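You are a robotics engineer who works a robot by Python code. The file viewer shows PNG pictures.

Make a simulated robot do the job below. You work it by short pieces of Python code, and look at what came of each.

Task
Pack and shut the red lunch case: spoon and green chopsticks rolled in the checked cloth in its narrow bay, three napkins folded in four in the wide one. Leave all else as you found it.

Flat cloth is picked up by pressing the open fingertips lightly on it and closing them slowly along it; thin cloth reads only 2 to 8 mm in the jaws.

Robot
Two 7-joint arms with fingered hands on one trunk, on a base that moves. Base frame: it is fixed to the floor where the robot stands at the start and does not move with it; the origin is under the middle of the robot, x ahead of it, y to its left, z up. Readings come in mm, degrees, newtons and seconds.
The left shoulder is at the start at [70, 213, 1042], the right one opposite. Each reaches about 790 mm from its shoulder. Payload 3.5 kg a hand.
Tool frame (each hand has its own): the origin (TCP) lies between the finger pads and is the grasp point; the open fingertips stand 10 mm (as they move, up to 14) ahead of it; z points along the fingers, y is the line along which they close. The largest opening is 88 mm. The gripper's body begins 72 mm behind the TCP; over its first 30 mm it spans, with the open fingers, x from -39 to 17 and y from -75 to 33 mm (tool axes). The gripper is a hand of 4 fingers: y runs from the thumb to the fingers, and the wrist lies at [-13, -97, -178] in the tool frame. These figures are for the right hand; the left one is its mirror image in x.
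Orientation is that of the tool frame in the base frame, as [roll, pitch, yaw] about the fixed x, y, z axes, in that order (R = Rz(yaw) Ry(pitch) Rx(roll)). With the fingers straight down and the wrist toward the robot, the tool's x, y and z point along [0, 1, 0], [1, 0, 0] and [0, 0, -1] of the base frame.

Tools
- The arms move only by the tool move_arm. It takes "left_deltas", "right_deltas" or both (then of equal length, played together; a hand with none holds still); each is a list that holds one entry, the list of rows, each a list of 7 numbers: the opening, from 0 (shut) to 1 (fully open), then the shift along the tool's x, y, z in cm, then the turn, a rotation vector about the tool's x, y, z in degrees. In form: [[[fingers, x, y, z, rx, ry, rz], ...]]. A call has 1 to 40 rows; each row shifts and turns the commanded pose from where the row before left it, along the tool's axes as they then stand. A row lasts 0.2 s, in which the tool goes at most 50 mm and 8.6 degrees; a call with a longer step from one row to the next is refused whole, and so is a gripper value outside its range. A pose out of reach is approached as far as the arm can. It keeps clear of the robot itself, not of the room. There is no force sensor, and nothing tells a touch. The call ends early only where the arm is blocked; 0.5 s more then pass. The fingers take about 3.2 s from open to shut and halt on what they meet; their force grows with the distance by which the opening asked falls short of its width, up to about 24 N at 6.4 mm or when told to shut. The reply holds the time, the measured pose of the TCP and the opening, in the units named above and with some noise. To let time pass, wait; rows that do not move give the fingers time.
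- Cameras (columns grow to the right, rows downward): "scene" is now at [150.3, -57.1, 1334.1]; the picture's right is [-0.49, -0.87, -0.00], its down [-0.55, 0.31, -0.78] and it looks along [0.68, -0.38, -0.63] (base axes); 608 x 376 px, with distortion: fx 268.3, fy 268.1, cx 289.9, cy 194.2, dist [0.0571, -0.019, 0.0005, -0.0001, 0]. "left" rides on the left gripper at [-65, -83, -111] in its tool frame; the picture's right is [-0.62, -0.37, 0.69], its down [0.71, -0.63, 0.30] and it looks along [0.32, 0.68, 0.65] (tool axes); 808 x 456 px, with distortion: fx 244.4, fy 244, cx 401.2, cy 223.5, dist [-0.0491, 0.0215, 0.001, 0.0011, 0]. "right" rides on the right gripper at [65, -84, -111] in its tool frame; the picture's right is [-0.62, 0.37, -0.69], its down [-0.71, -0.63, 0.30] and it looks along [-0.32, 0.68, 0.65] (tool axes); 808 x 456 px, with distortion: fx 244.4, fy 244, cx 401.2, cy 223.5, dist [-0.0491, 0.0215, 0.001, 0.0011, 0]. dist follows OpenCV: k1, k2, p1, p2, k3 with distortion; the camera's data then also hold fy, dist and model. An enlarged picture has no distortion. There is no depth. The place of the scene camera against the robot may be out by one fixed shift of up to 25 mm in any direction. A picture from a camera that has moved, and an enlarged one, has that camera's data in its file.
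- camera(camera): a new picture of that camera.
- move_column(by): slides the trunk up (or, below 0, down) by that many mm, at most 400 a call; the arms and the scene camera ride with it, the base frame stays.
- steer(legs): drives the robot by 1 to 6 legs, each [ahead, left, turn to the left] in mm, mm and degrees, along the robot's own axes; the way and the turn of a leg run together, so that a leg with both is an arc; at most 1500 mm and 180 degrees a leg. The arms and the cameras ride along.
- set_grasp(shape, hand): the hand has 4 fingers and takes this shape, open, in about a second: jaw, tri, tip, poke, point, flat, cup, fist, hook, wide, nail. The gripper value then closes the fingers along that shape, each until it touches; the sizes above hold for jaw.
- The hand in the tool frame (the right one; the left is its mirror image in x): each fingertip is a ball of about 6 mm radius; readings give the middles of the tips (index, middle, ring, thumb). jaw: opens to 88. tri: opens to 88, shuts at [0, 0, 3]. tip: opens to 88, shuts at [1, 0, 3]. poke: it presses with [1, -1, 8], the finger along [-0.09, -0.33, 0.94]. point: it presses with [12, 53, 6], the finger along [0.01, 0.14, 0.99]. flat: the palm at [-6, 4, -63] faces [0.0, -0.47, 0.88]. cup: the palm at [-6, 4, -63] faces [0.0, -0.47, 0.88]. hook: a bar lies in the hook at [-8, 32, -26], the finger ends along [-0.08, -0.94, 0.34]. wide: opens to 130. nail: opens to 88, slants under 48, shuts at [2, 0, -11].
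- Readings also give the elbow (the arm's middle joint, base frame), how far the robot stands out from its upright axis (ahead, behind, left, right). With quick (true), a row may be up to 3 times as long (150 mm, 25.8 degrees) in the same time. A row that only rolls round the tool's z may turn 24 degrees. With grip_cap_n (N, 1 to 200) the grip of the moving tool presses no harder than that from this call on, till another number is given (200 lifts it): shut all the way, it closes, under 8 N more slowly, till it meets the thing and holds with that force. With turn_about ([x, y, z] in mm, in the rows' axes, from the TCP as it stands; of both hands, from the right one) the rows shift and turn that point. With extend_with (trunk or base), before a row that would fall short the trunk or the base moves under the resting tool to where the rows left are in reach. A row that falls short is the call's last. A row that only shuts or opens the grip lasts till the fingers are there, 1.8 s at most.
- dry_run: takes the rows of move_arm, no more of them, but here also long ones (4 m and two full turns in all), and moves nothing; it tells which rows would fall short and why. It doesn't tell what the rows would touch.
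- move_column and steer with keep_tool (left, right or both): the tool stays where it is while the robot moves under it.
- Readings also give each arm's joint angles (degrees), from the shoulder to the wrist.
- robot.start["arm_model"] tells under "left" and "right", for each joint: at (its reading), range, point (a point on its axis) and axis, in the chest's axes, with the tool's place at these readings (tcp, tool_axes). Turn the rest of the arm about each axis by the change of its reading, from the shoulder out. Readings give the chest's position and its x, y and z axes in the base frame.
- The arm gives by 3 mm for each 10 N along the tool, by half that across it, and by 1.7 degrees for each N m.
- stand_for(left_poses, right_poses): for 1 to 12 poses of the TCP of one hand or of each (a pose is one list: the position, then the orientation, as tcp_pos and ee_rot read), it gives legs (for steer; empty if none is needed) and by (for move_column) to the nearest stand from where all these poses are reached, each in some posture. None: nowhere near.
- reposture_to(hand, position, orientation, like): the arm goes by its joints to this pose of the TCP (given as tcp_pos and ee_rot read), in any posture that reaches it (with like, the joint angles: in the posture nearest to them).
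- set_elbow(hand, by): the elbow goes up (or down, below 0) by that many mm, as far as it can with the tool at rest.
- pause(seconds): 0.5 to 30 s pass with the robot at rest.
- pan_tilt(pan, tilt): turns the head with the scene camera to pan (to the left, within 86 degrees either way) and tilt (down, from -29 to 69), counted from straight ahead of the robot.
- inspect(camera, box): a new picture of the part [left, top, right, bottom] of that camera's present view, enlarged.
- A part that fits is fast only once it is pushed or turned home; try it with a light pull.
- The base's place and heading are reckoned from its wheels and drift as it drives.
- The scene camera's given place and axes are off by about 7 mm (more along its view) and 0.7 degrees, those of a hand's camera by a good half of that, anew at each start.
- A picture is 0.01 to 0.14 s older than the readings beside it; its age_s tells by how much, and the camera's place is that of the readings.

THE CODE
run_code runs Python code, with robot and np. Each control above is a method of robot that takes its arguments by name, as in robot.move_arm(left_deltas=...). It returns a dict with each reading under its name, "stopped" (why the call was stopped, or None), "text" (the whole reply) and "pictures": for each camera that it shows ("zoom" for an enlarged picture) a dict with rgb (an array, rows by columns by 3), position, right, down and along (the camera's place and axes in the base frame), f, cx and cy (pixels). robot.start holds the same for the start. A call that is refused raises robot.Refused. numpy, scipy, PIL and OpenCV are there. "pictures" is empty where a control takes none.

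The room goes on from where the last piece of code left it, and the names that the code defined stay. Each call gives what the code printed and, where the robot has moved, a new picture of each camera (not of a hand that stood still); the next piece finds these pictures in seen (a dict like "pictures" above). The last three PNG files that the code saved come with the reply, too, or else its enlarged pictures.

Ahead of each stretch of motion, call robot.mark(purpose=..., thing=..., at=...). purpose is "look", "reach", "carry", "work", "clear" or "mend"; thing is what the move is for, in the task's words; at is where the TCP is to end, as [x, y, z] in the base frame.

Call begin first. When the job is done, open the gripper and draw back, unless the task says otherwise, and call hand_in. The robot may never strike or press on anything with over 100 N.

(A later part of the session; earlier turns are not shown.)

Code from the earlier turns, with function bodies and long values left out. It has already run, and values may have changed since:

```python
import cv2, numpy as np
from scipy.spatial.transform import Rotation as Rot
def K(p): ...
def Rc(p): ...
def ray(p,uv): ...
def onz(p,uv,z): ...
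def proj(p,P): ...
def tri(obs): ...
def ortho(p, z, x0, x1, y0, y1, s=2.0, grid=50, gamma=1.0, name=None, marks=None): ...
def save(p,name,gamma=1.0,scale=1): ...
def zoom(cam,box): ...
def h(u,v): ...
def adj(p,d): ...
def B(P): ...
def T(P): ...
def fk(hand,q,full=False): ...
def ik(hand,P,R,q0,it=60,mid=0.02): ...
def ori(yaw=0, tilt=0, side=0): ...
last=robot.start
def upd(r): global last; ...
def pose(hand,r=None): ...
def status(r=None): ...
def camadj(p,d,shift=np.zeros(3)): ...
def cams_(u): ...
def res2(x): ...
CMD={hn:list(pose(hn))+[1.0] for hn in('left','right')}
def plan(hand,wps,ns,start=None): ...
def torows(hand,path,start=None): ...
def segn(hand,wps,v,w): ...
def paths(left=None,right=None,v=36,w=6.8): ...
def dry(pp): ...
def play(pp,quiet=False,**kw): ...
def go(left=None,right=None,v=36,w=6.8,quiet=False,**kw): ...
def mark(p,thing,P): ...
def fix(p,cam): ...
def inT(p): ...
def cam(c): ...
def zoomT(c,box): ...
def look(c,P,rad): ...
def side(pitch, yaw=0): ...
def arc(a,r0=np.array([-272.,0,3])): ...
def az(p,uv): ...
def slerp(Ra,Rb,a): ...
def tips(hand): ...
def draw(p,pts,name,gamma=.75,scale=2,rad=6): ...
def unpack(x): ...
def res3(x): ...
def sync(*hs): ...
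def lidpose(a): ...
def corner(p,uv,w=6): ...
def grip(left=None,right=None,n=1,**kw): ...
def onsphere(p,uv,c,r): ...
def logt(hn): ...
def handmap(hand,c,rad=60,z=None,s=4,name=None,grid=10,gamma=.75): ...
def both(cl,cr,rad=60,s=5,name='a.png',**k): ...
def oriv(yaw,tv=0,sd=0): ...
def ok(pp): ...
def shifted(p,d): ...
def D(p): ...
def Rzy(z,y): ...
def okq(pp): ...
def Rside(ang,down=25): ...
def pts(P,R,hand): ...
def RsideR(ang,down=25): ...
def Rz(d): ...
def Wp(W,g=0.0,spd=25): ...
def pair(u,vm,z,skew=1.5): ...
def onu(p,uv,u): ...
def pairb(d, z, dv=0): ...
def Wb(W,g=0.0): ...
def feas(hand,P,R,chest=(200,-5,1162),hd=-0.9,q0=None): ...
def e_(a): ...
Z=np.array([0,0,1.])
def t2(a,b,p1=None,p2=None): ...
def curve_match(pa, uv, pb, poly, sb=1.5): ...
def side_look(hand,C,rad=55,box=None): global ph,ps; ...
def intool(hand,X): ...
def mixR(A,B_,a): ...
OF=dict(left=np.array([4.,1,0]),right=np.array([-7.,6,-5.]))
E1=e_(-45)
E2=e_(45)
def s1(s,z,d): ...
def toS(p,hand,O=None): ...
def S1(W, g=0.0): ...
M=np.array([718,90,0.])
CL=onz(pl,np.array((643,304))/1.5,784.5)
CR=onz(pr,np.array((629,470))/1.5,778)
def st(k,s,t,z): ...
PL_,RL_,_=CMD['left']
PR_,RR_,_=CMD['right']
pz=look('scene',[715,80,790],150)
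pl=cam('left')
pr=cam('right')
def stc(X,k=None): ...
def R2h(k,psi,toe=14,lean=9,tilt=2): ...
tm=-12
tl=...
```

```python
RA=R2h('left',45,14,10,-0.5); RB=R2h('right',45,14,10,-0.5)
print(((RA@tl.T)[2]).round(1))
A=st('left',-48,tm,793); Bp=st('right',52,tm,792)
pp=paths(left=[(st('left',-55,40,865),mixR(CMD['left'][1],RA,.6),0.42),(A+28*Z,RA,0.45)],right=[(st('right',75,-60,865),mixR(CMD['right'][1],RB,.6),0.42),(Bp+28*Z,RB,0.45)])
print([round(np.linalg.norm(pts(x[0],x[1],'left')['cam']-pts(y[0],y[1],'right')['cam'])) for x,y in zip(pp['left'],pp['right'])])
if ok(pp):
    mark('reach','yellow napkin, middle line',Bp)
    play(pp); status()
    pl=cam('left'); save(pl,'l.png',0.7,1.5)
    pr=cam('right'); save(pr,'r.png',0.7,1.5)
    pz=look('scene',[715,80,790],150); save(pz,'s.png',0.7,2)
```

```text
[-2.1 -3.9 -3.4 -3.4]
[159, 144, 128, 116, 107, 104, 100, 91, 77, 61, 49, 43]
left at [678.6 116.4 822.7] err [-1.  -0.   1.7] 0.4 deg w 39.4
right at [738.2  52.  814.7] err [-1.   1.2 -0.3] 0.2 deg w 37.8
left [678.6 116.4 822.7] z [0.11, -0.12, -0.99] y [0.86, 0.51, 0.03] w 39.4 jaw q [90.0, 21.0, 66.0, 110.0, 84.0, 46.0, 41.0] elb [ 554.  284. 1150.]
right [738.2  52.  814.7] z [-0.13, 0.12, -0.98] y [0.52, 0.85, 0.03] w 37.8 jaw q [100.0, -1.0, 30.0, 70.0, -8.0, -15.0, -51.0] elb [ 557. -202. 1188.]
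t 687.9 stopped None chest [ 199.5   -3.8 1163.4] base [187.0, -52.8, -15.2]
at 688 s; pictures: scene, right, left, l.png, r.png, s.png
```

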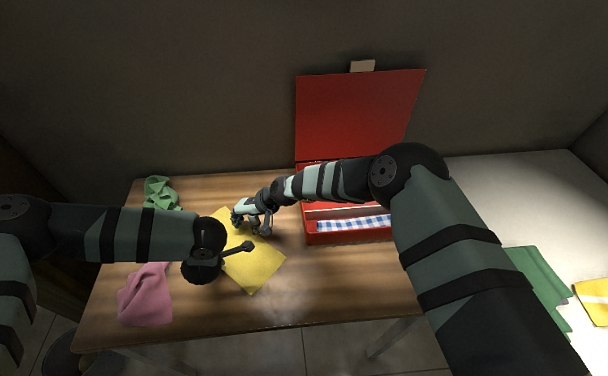

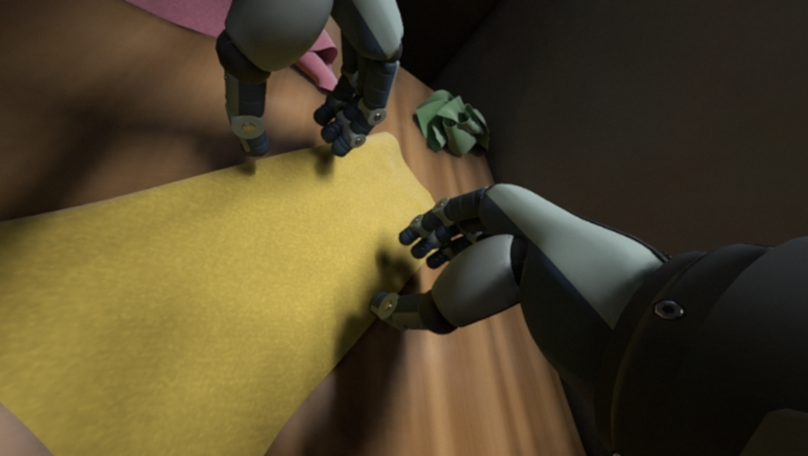

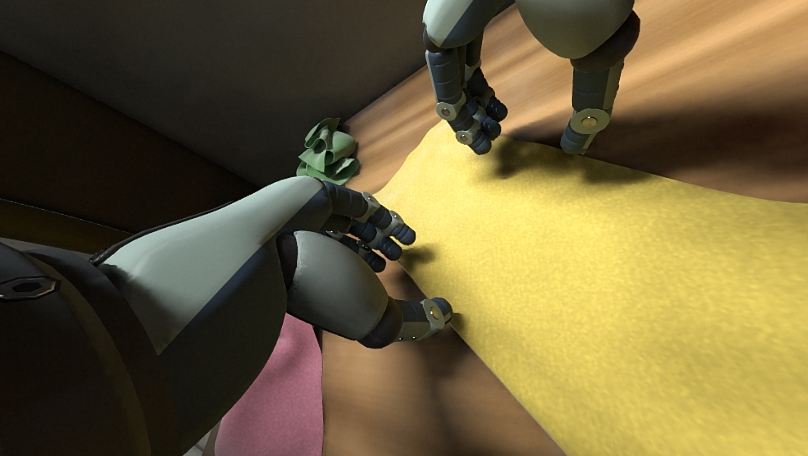

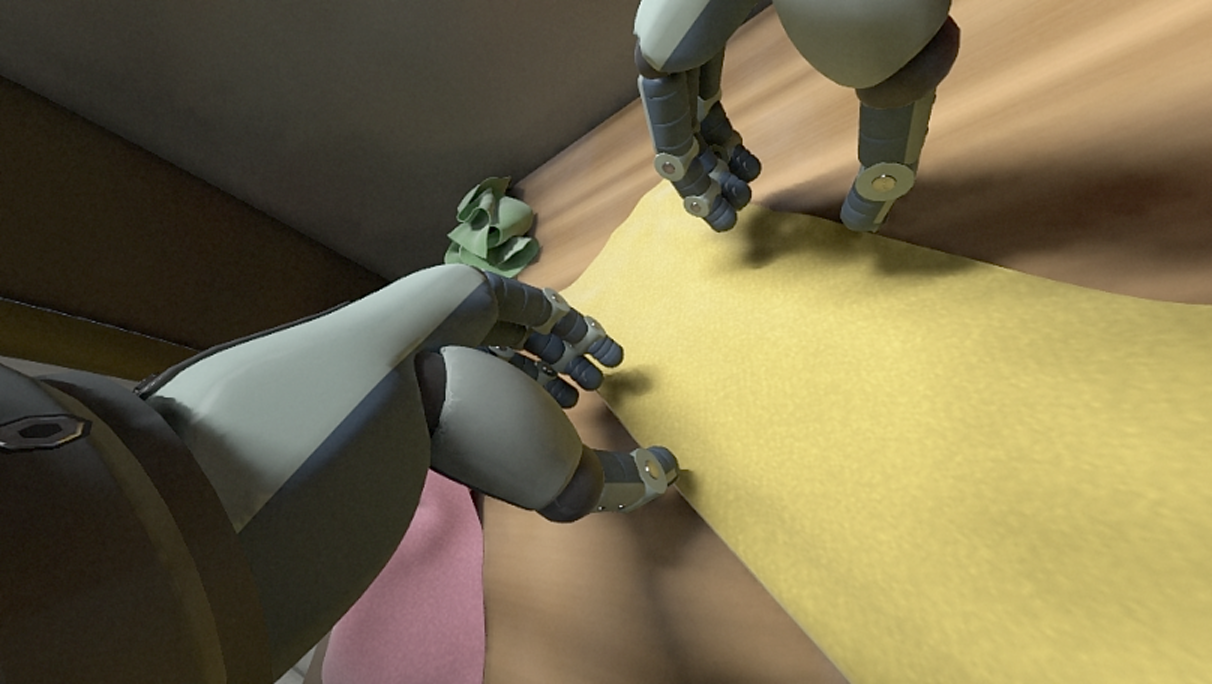

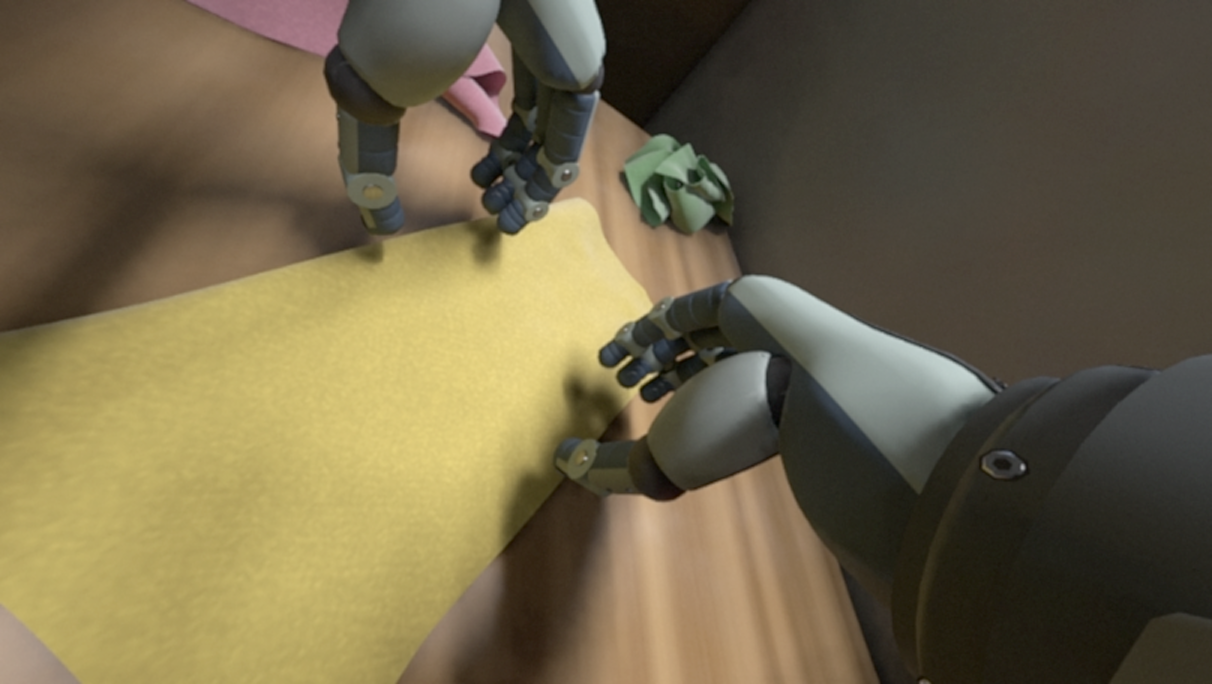

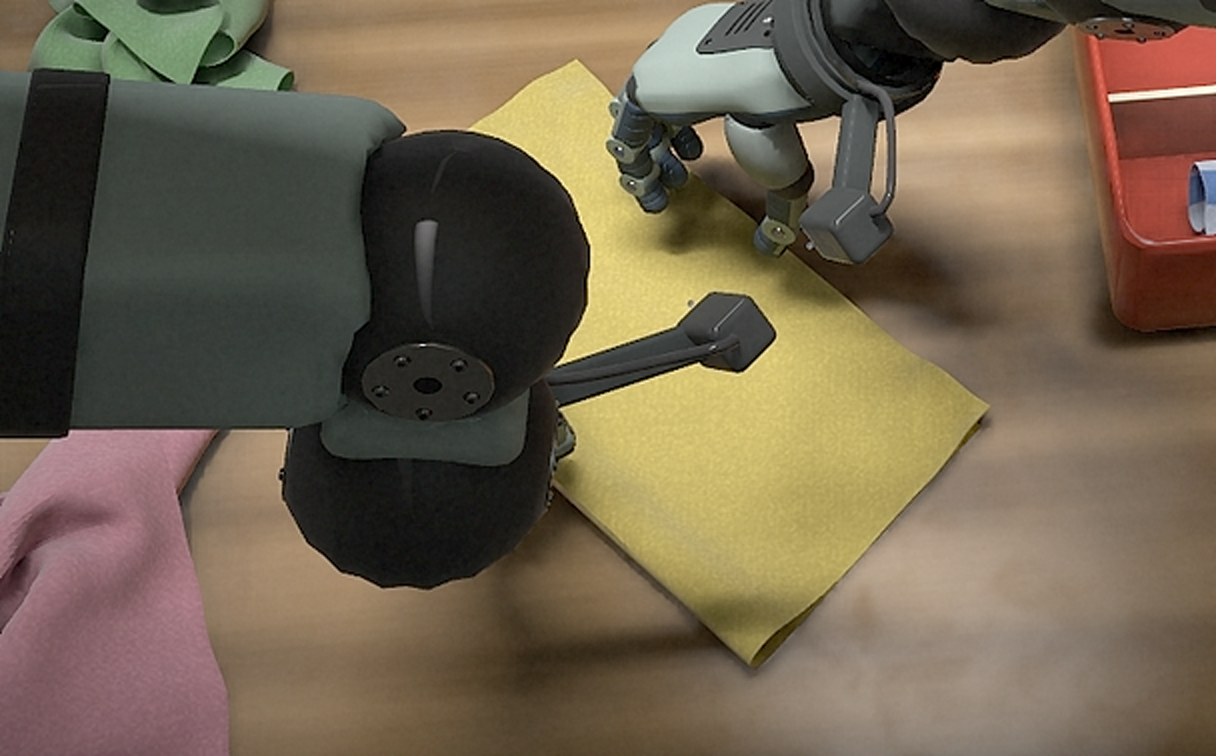

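```python
def st0(X): X=np.array(X); return np.array([(X-M)@E1,(X-M)@E2,X[2]]).round(1)
print('left tips',[st0(t) for t in tips('left')])
for uv in [(600,397),(640,447),(700,513),(780,605),(845,680)]: print(' fold edge',st0(onz(pl,np.array(uv)/1.5,787)))
for uv in [(668,181),(800,214),(950,257),(1100,292)]: print(' open edge (left cam)',st0(onz(pl,np.array(uv)/1.5,786)))
print('right tips',[st0(t) for t in tips('right')])
for uv in [(637,397),(600,437),(555,490),(500,553),(400,680)]: print(' open edge',st0(onz(pr,np.array(uv)/1.5,780)))
for uv in [(583,199),(420,232),(200,289),(5,332)]: print(' fold edge (right cam)',st0(onz(pr,np.array(uv)/1.5,782)))
print('near end (right cam)',st0(onz(pr,np.array((3,606))/1.5,780)),st0(onz(pr,np.array((75,680))/1.5,780)),'far end',st0(onz(pr,np.array((605,240))/1.5,780)),st0(onz(pr,np.array((650,300))/1.5,780)))
print('far end (left cam)',st0(onz(pl,np.array((610,235))/1.5,786)),st0(onz(pl,np.array((575,280))/1.5,786)))
# each hand's thumb as the other sees it
for k,p,uv in(('right',pl,(861,212)),('left',pr,(384,215))):
    t=tips(k)[3]; o,d=ray(p,np.array(uv)/1.5); X=o+d*((t-o)@d); print(k,'thumb seen - told',(X-t).round(1))
```

```text
left tips [array([-34.8,  13.9, 822.2]), array([-48.7,  17.9, 818.5]), array([-62.2,  21.7, 820. ]), array([-52.8, -34.8, 819.9])]
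 fold edge [-58.9  35.7 787. ]
 fold edge [-61.2  -3.2 787. ]
 fold edge [-61.3 -42.7 787. ]
 fold edge [-62.4 -79.4 787. ]
 fold edge [ -62.9 -100.   787. ]
 open edge (left cam) [ 78.6 109.2 786. ]
 open edge (left cam) [ 74.    7.1 786. ]
 open edge (left cam) [ 69.4 -55.1 786. ]
 open edge (left cam) [ 68.  -89.2 786. ]
right tips [array([ 29.9,  10. , 812.3]), array([ 44.1,  13.5, 809.7]), array([ 57.9,  18.2, 811.2]), array([ 46.9, -38.5, 812.1])]
 open edge [ 64.6  41.9 780. ]
 open edge [ 62.    1.9 780. ]
 open edge [ 61. -36. 780.]
 open edge [ 59.7 -69.5 780. ]
 open edge [  60.3 -112.   780. ]
 fold edge (right cam) [-65.4 130.1 782. ]
 fold edge (right cam) [-74.9  -5.8 782. ]
 fold edge (right cam) [-76.4 -88.1 782. ]
 fold edge (right cam) [ -76.8 -121.   782. ]
near end (right cam) [ -17.3 -144.   780. ] [   3.9 -144.4  780. ] far end [-29.6 121.2 780. ] [ 26.7 117.9 780. ]
far end (left cam) [ 27.1 124.8 786. ] [-14.  125.2 786. ]
right thumb seen - told [ 8.7 -4.8  8.3]
left thumb seen - told [-10.8   1.4   1.6]
at 688 s; pictures: none, as the robot has not moved
```

```python
A=st('left',-45,tm+2,792); Bp=st('right',52,tm,792)
go(left=[(A+6*Z,RA,0.45,12),(A,RA,0.45,3)],right=[(Bp+6*Z,RB,0.45,12),(Bp,RB,0.45,3)])
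print(last['left_fingertips'],last['right_fingertips'])
go(left=[(A,RA,0.2,36,7)],right=[(Bp,RB,0.2,36,7)],grip_cap_n=10)
print(last['left_fingertips'],last['right_fingertips'])
pl=cam('left'); save(pl,'l.png',0.7,1.5)
pr=cam('right'); save(pr,'r.png',0.7,1.5)
pz=look('scene',[715,80,790],150); save(pz,'s.png',0.7,2)
```

```text
left at [681.6 116.2 793.5] err [-1.5  0.4  1.5] 0.4 deg w 39.4
right at [738.8  52.  788.2] err [-0.5  1.2  1.2] 0.3 deg w 39.0
[[-5.5, 25.2, 2.3], [9.5, 25.8, 3.1], [22.9, 26.1, -0.2], [0.2, -26.4, 1.9]] [[5.0, 24.5, 4.2], [-8.5, 26.5, 3.2], [-23.9, 25.8, 0.2], [0.3, -26.6, 1.9]]
left at [681.9 116.6 793. ] err [-1.2  0.8  1. ] 0.4 deg w 14.8
right at [738.5  51.8 787.1] err [-0.8  1.1  0.1] 0.3 deg w 16.4
[[-4.9, 10.3, 2.5], [9.1, 12.5, 1.6], [23.1, 10.5, -0.2], [-1.0, -7.1, 0.3]] [[4.5, 8.8, 2.1], [-9.7, 14.7, 2.1], [-23.3, 10.9, 0.1], [1.7, -3.7, -1.4]]
at 693 s; pictures: scene, right, left, l.png, r.png, s.png
```

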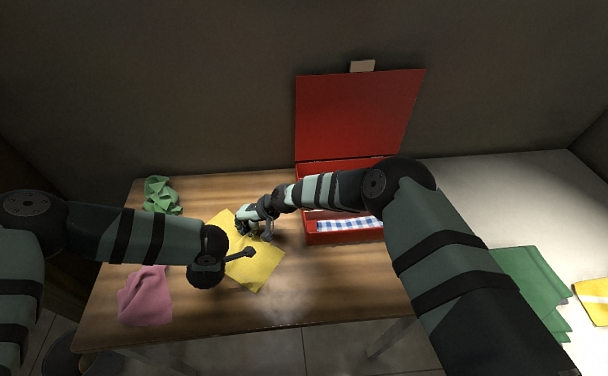

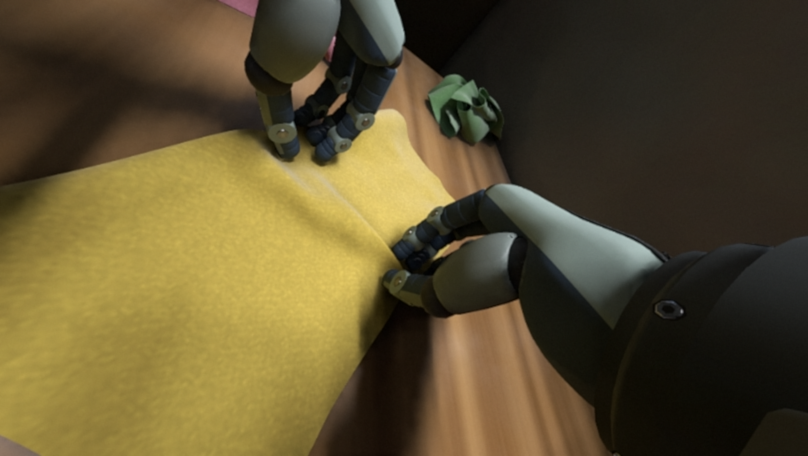

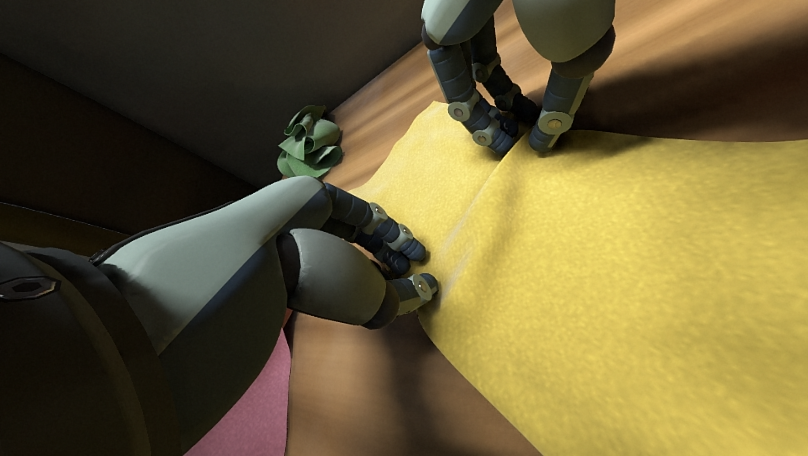

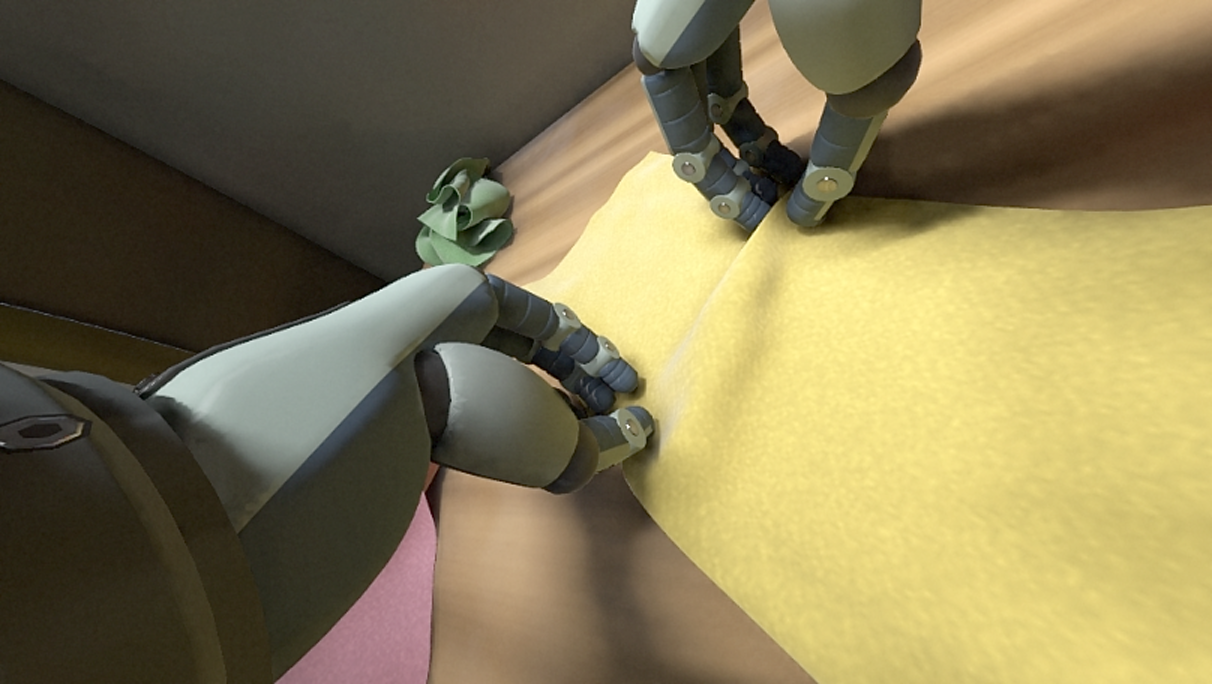

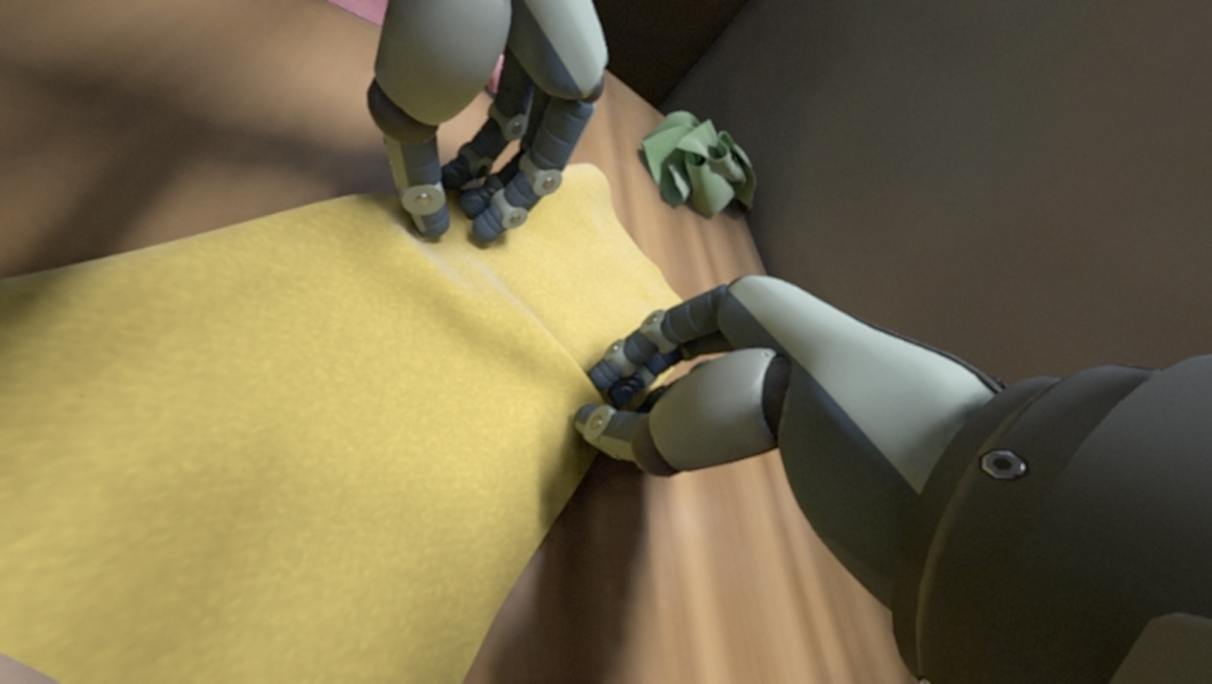

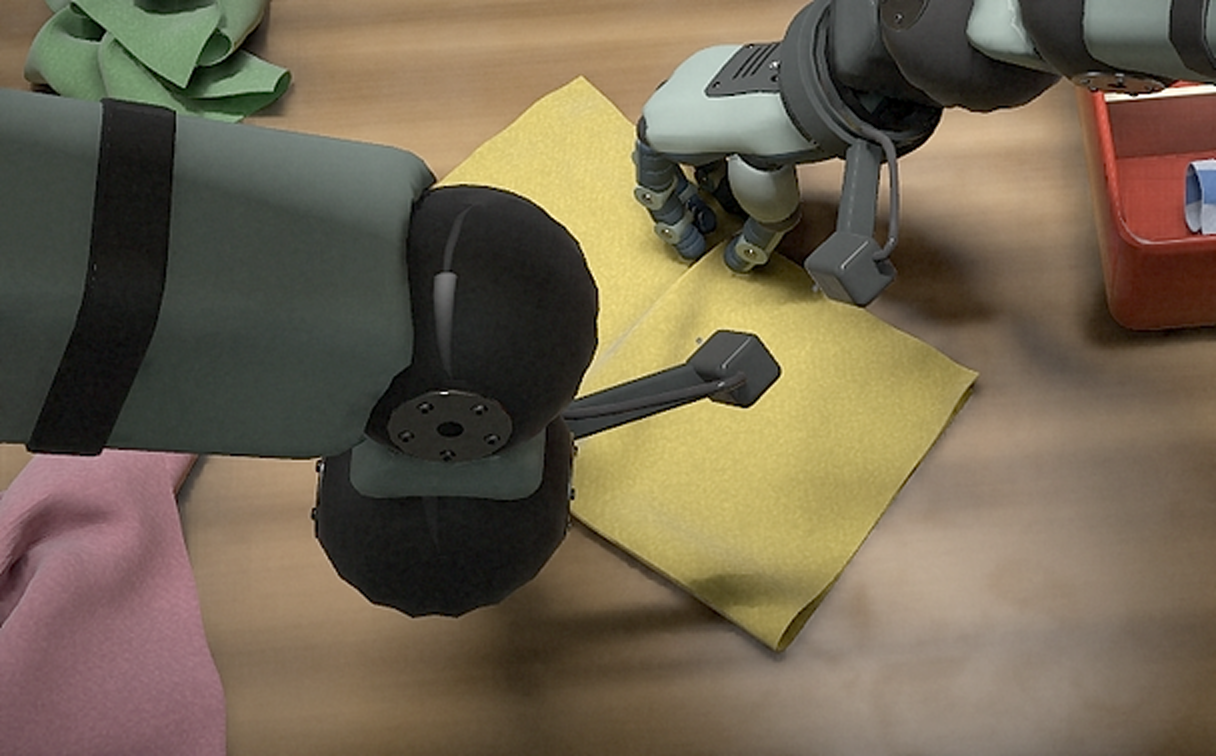

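```python
A2=A+4*E1
go(left=[(A+7*Z,RA,0.2,36,2),(A2+8*Z,RA,0.5,36,6),(A2+6*Z,RA,0.5,36,3)],right=[(Bp,RB,0.1,36,2),(Bp,RB,0.0,36,6),(Bp+18*Z,RB,0.0,36,3)],grip_cap_n=12)
print(last['left_fingertips'],last['right_fingertips'])
pl=cam('left'); save(pl,'l.png',0.7,1.5)
pr=cam('right'); save(pr,'r.png',0.7,1.5)
pz=look('scene',[715,80,790],150); save(pz,'s.png',0.7,2)
```

```text
left at [684.6 113.8 798.8] err [-1.3  0.9  0.8] 0.5 deg w 42.9
right at [738.4  51.7 805.1] err [-0.9  0.9  0.1] 0.2 deg w 10.1
[[-4.9, 28.1, 2.8], [9.2, 28.1, 2.3], [23.8, 27.9, 0.7], [0.0, -28.1, 2.7]] [[4.1, 8.0, 1.9], [-9.4, 10.1, 1.2], [-23.3, 6.1, -0.4], [0.5, -3.6, 0.3]]
at 697 s; pictures: scene, right, left, l.png, r.png, s.png
```

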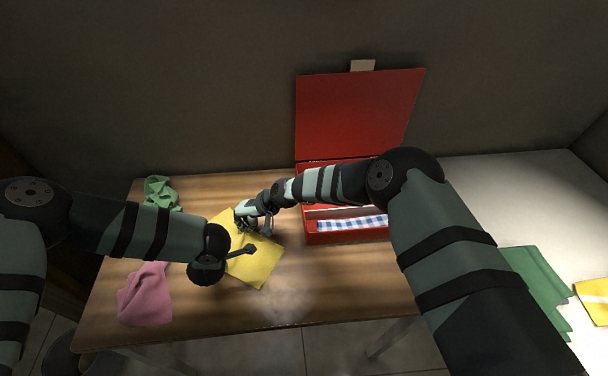

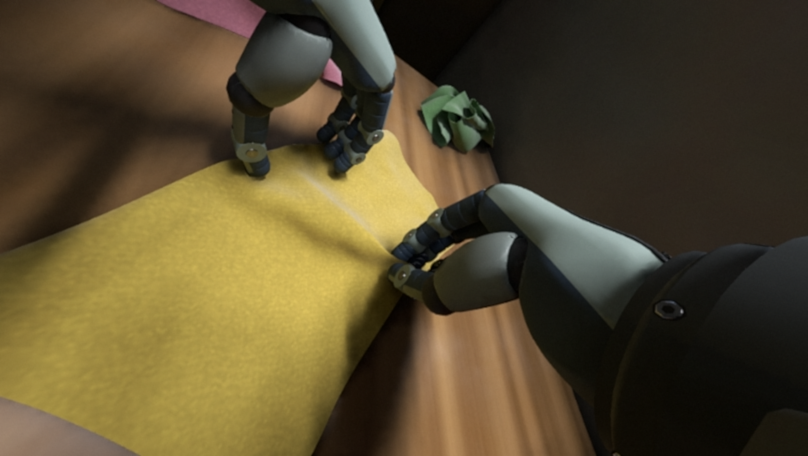

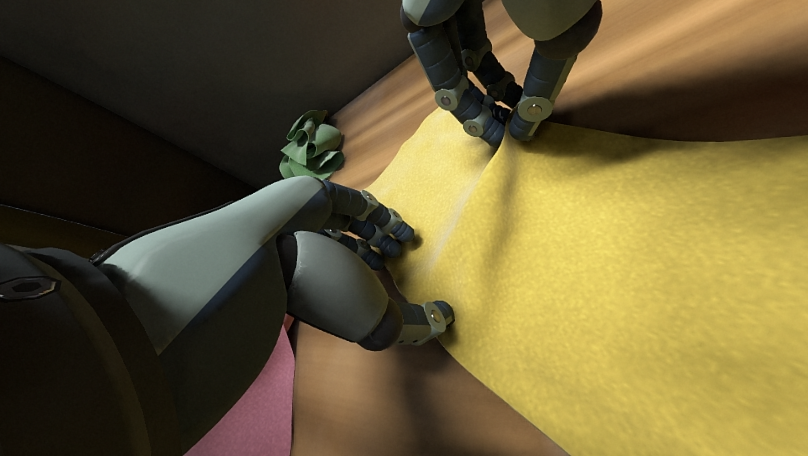

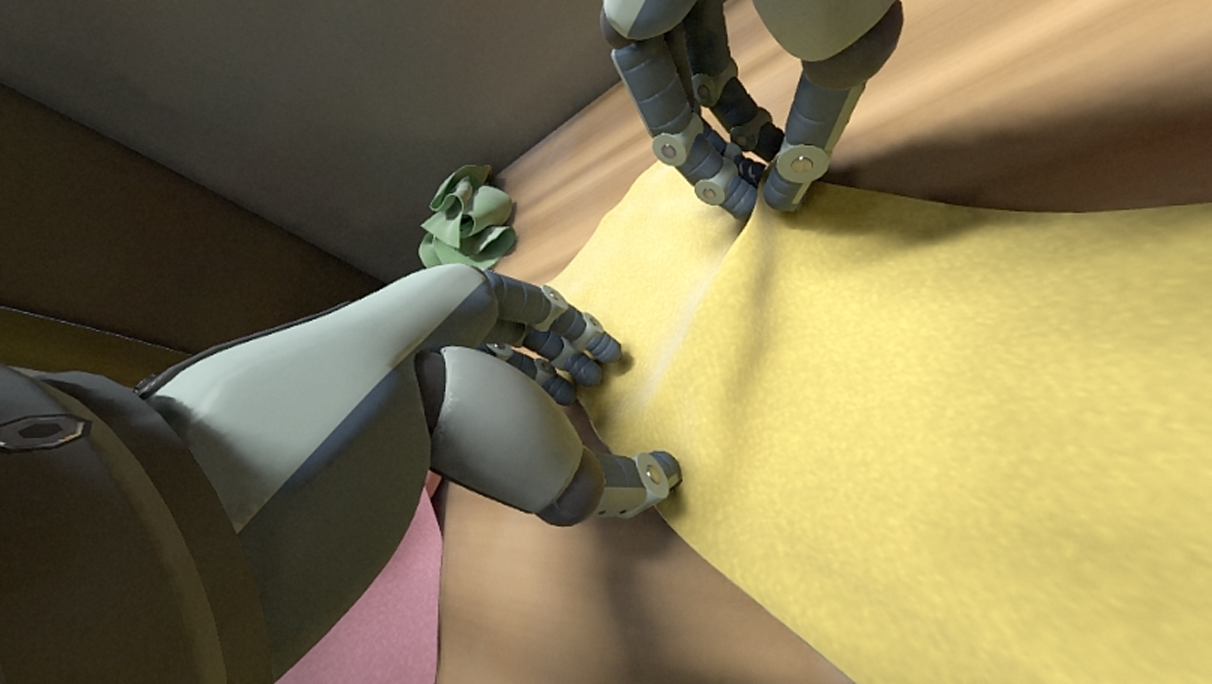

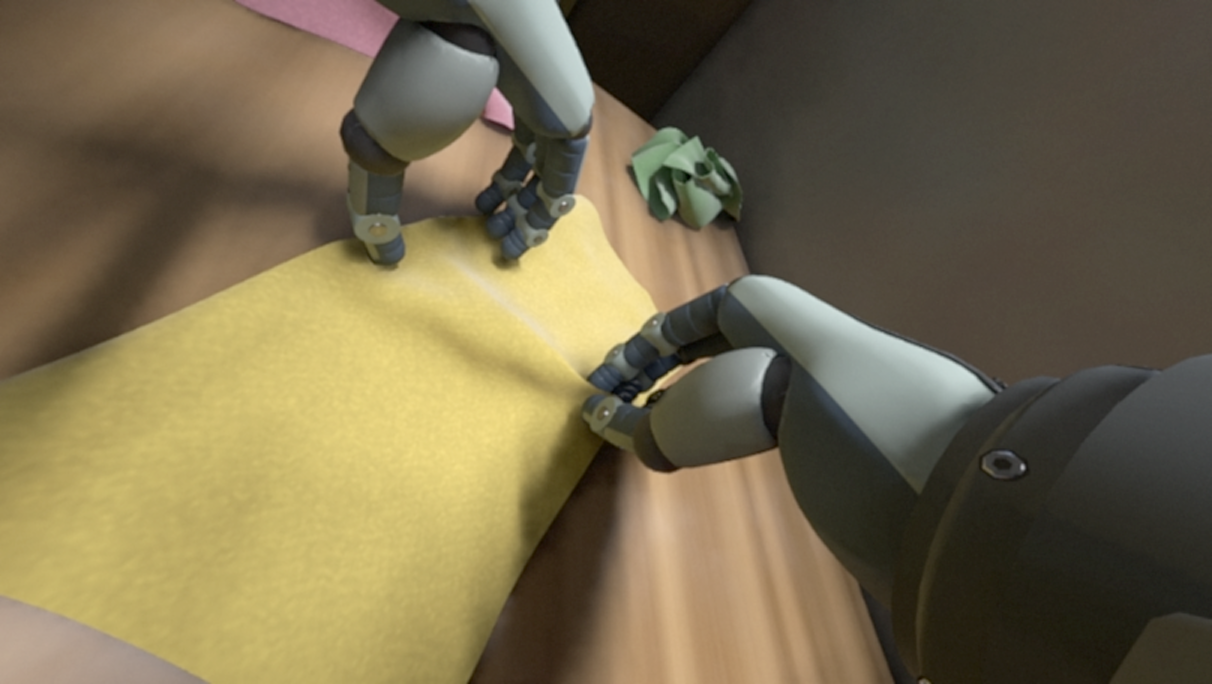

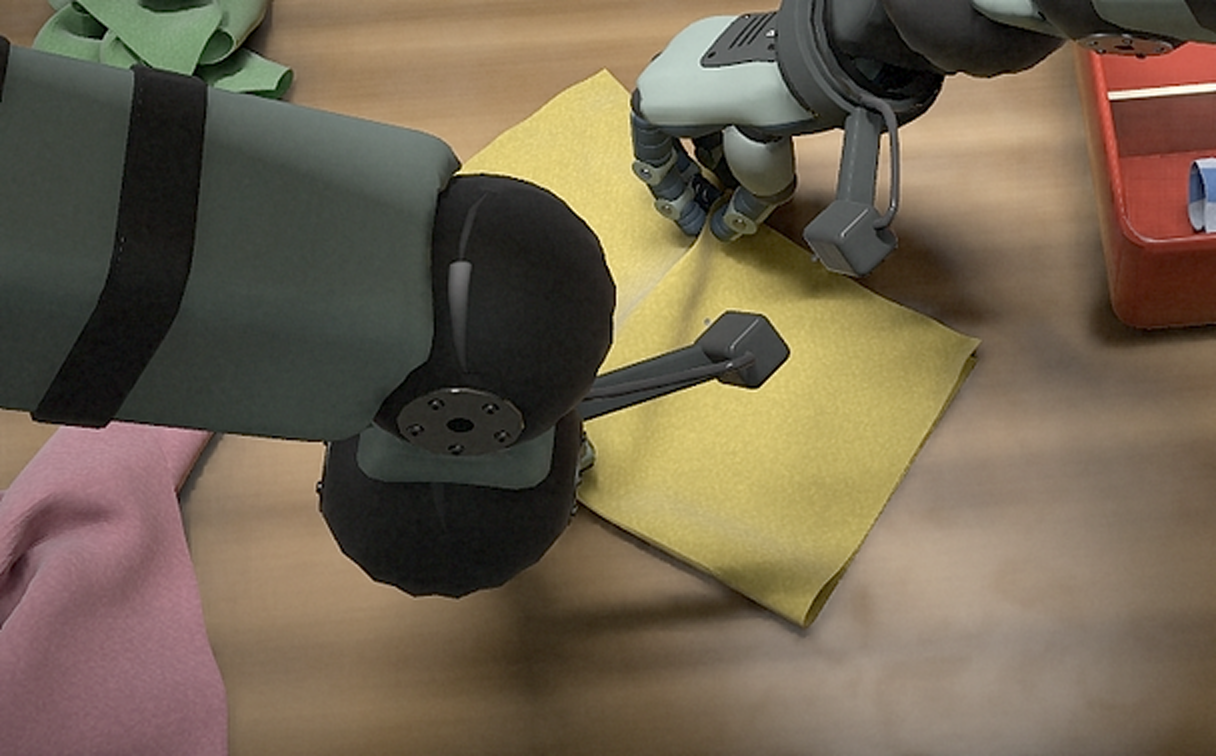

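```python
A3=A2-2*Z-2*E2
go(left=[(A3,RA,0.5,3),(A3,RA,0.22,36,8)],grip_cap_n=14)
print(last['left_fingertips'])
pl=cam('left'); save(pl,'l.png',0.7,1.5)
pr=zoomT('right',[180,40,480,300]); save(pr,'r.png',0.7,1.5)
```

```text
left at [682.8 112.2 791.5] err [-1.7  0.7  1.5] 0.4 deg w 15.2
[[-4.8, 10.5, 1.9], [10.0, 12.5, 2.2], [23.2, 10.1, -0.1], [-2.0, -5.2, -0.2]]
at 701 s; pictures: scene, left, l.png, r.png
```

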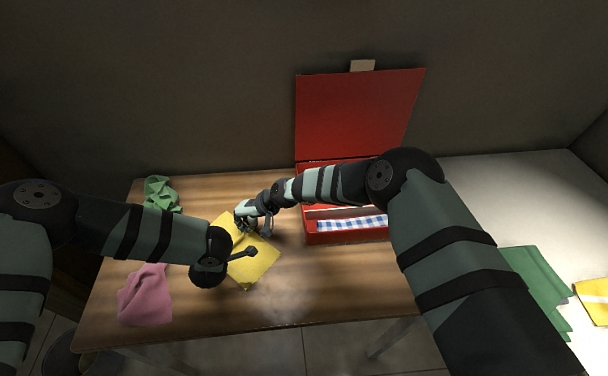

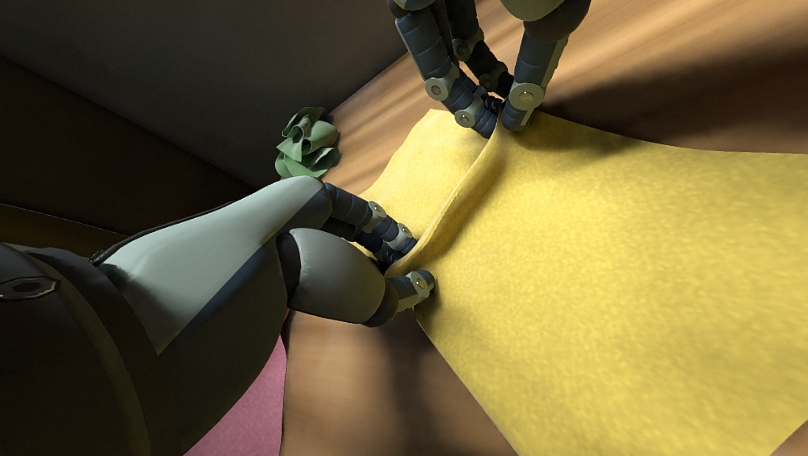

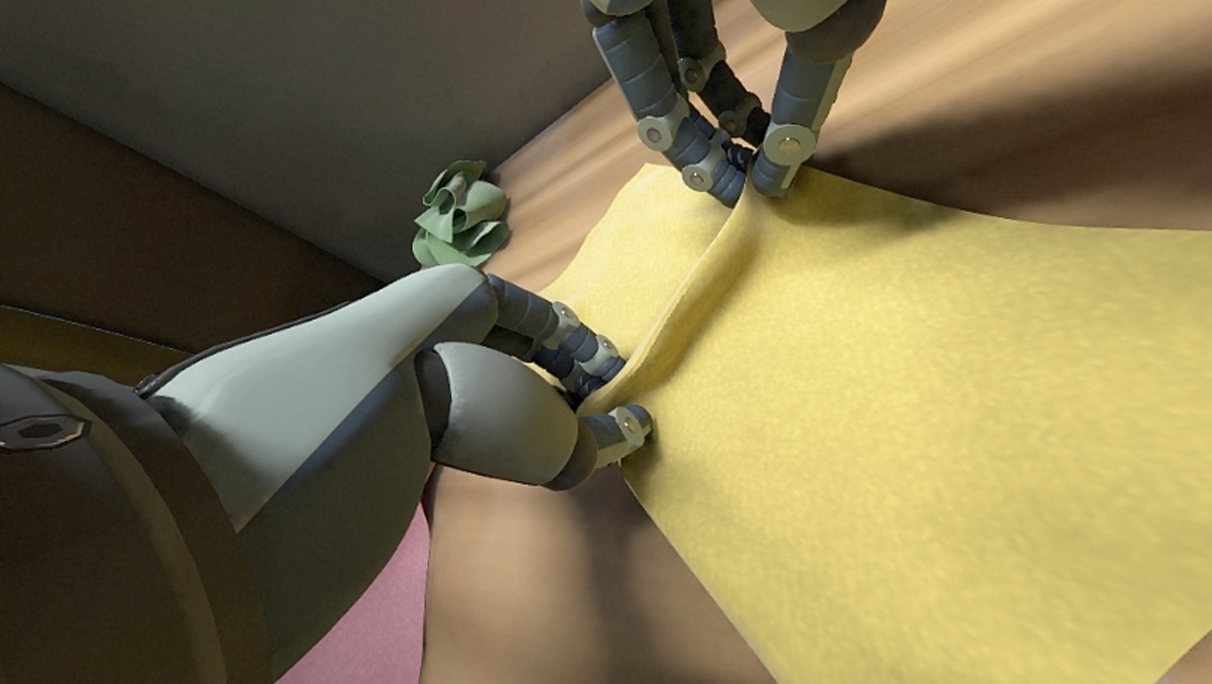

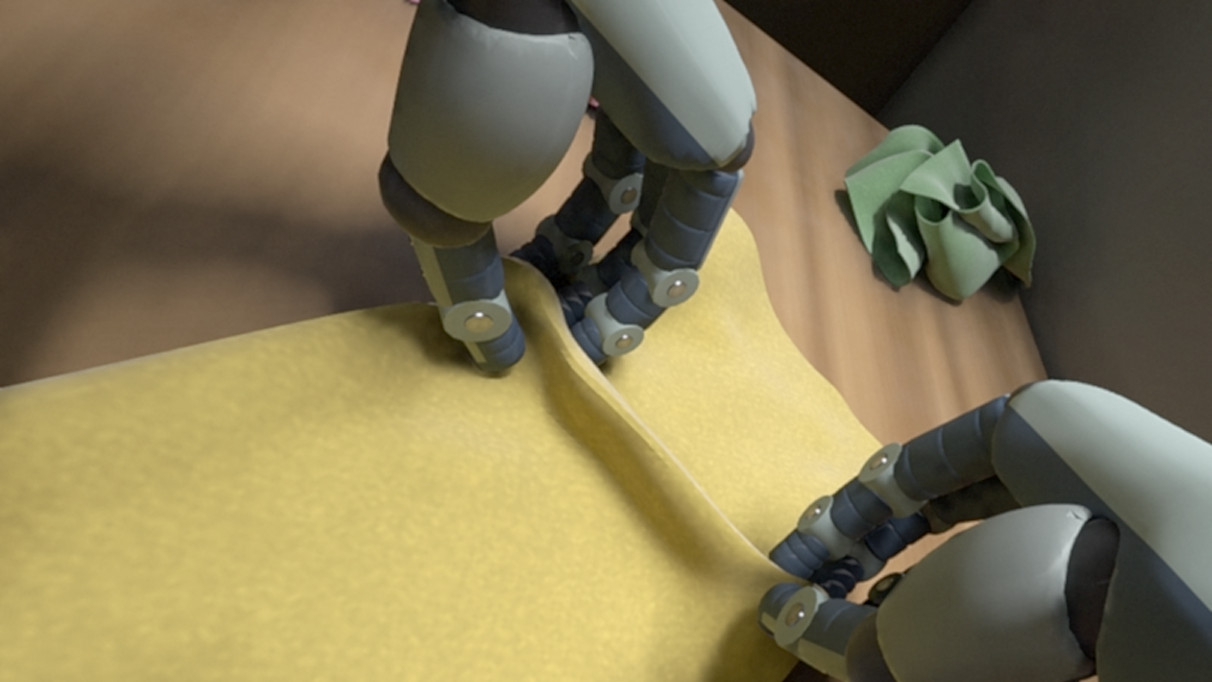

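```python
go(left=[(A3,RA,0.0,36,5),(A3+2*Z,RA,0.0,36,2)],grip_cap_n=12)
PA,PB=CMD['left'][0].copy(),CMD['right'][0].copy()
sa,sb=PA-OF['left'],PB-OF['right']; DH=np.linalg.norm((sa-sb)[:2]); print('distance',DH,sa,sb)
def two(c,psi,tilt,d=None,O=None):
    d=d or DH; O=O or OF; c=np.array(c,float)
    return (c+d/2*e_(psi+90)+O['left'],R2h('left',psi,14,10,tilt)),(c-d/2*e_(psi+90)+O['right'],R2h('right',psi,14,10,tilt))
def TW(W,g=0.0):
    return dict(left=[(*two(*w[:3])[0],g,w[3]) for w in W],right=[(*two(*w[:3])[1],g,w[3]) for w in W])
c0=(sa+sb)/2
pp=paths(**TW([([c0[0],c0[1],850],45,0,16),([c0[0]+10,c0[1]-10,945],32,3,22)]))
if ok(pp):
    mark('work','yellow napkin, second fold',pp['right'][-1][0])
    play(pp); status()
    pl=cam('left'); save(pl,'l.png',0.7,1.5)
    pr=cam('right'); save(pr,'r.png',0.7,1.5)
    pz=look('scene',[715,80,860],130); save(pz,'s.png',0.7,2)
```

```text
left at [682.8 112.  792.2] err [-1.7  0.5  0.2] 0.5 deg w 8.6
distance 92.99999999999999 [680.5 110.5 792. ] [746.3  44.7 810. ]
left at [701.2 108.7 946.4] err [-1.6  0.6  1.4] 0.3 deg w 8.6
right at [740.1  35.5 939.2] err [-1.   1.3 -0.8] 0.3 deg w 10.1
left [701.2 108.7 946.4] z [0.13, -0.12, -0.98] y [0.95, 0.31, 0.09] w 8.6 jaw q [124.0, 19.0, 50.0, 121.0, 63.0, 27.0, 29.0] elb [ 516.  277. 1308.]
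right [740.1  35.5 939.2] z [-0.05, 0.18, -0.98] y [0.69, 0.71, 0.1] w 10.1 jaw q [120.0, 7.0, 36.0, 92.0, 1.0, -5.0, -39.0] elb [ 529. -240. 1291.]
t 705.7 stopped None chest [ 199.3   -4.1 1162.4] base [187.0, -52.8, -15.2]
at 706 s; pictures: scene, right, left, l.png, r.png, s.png
```

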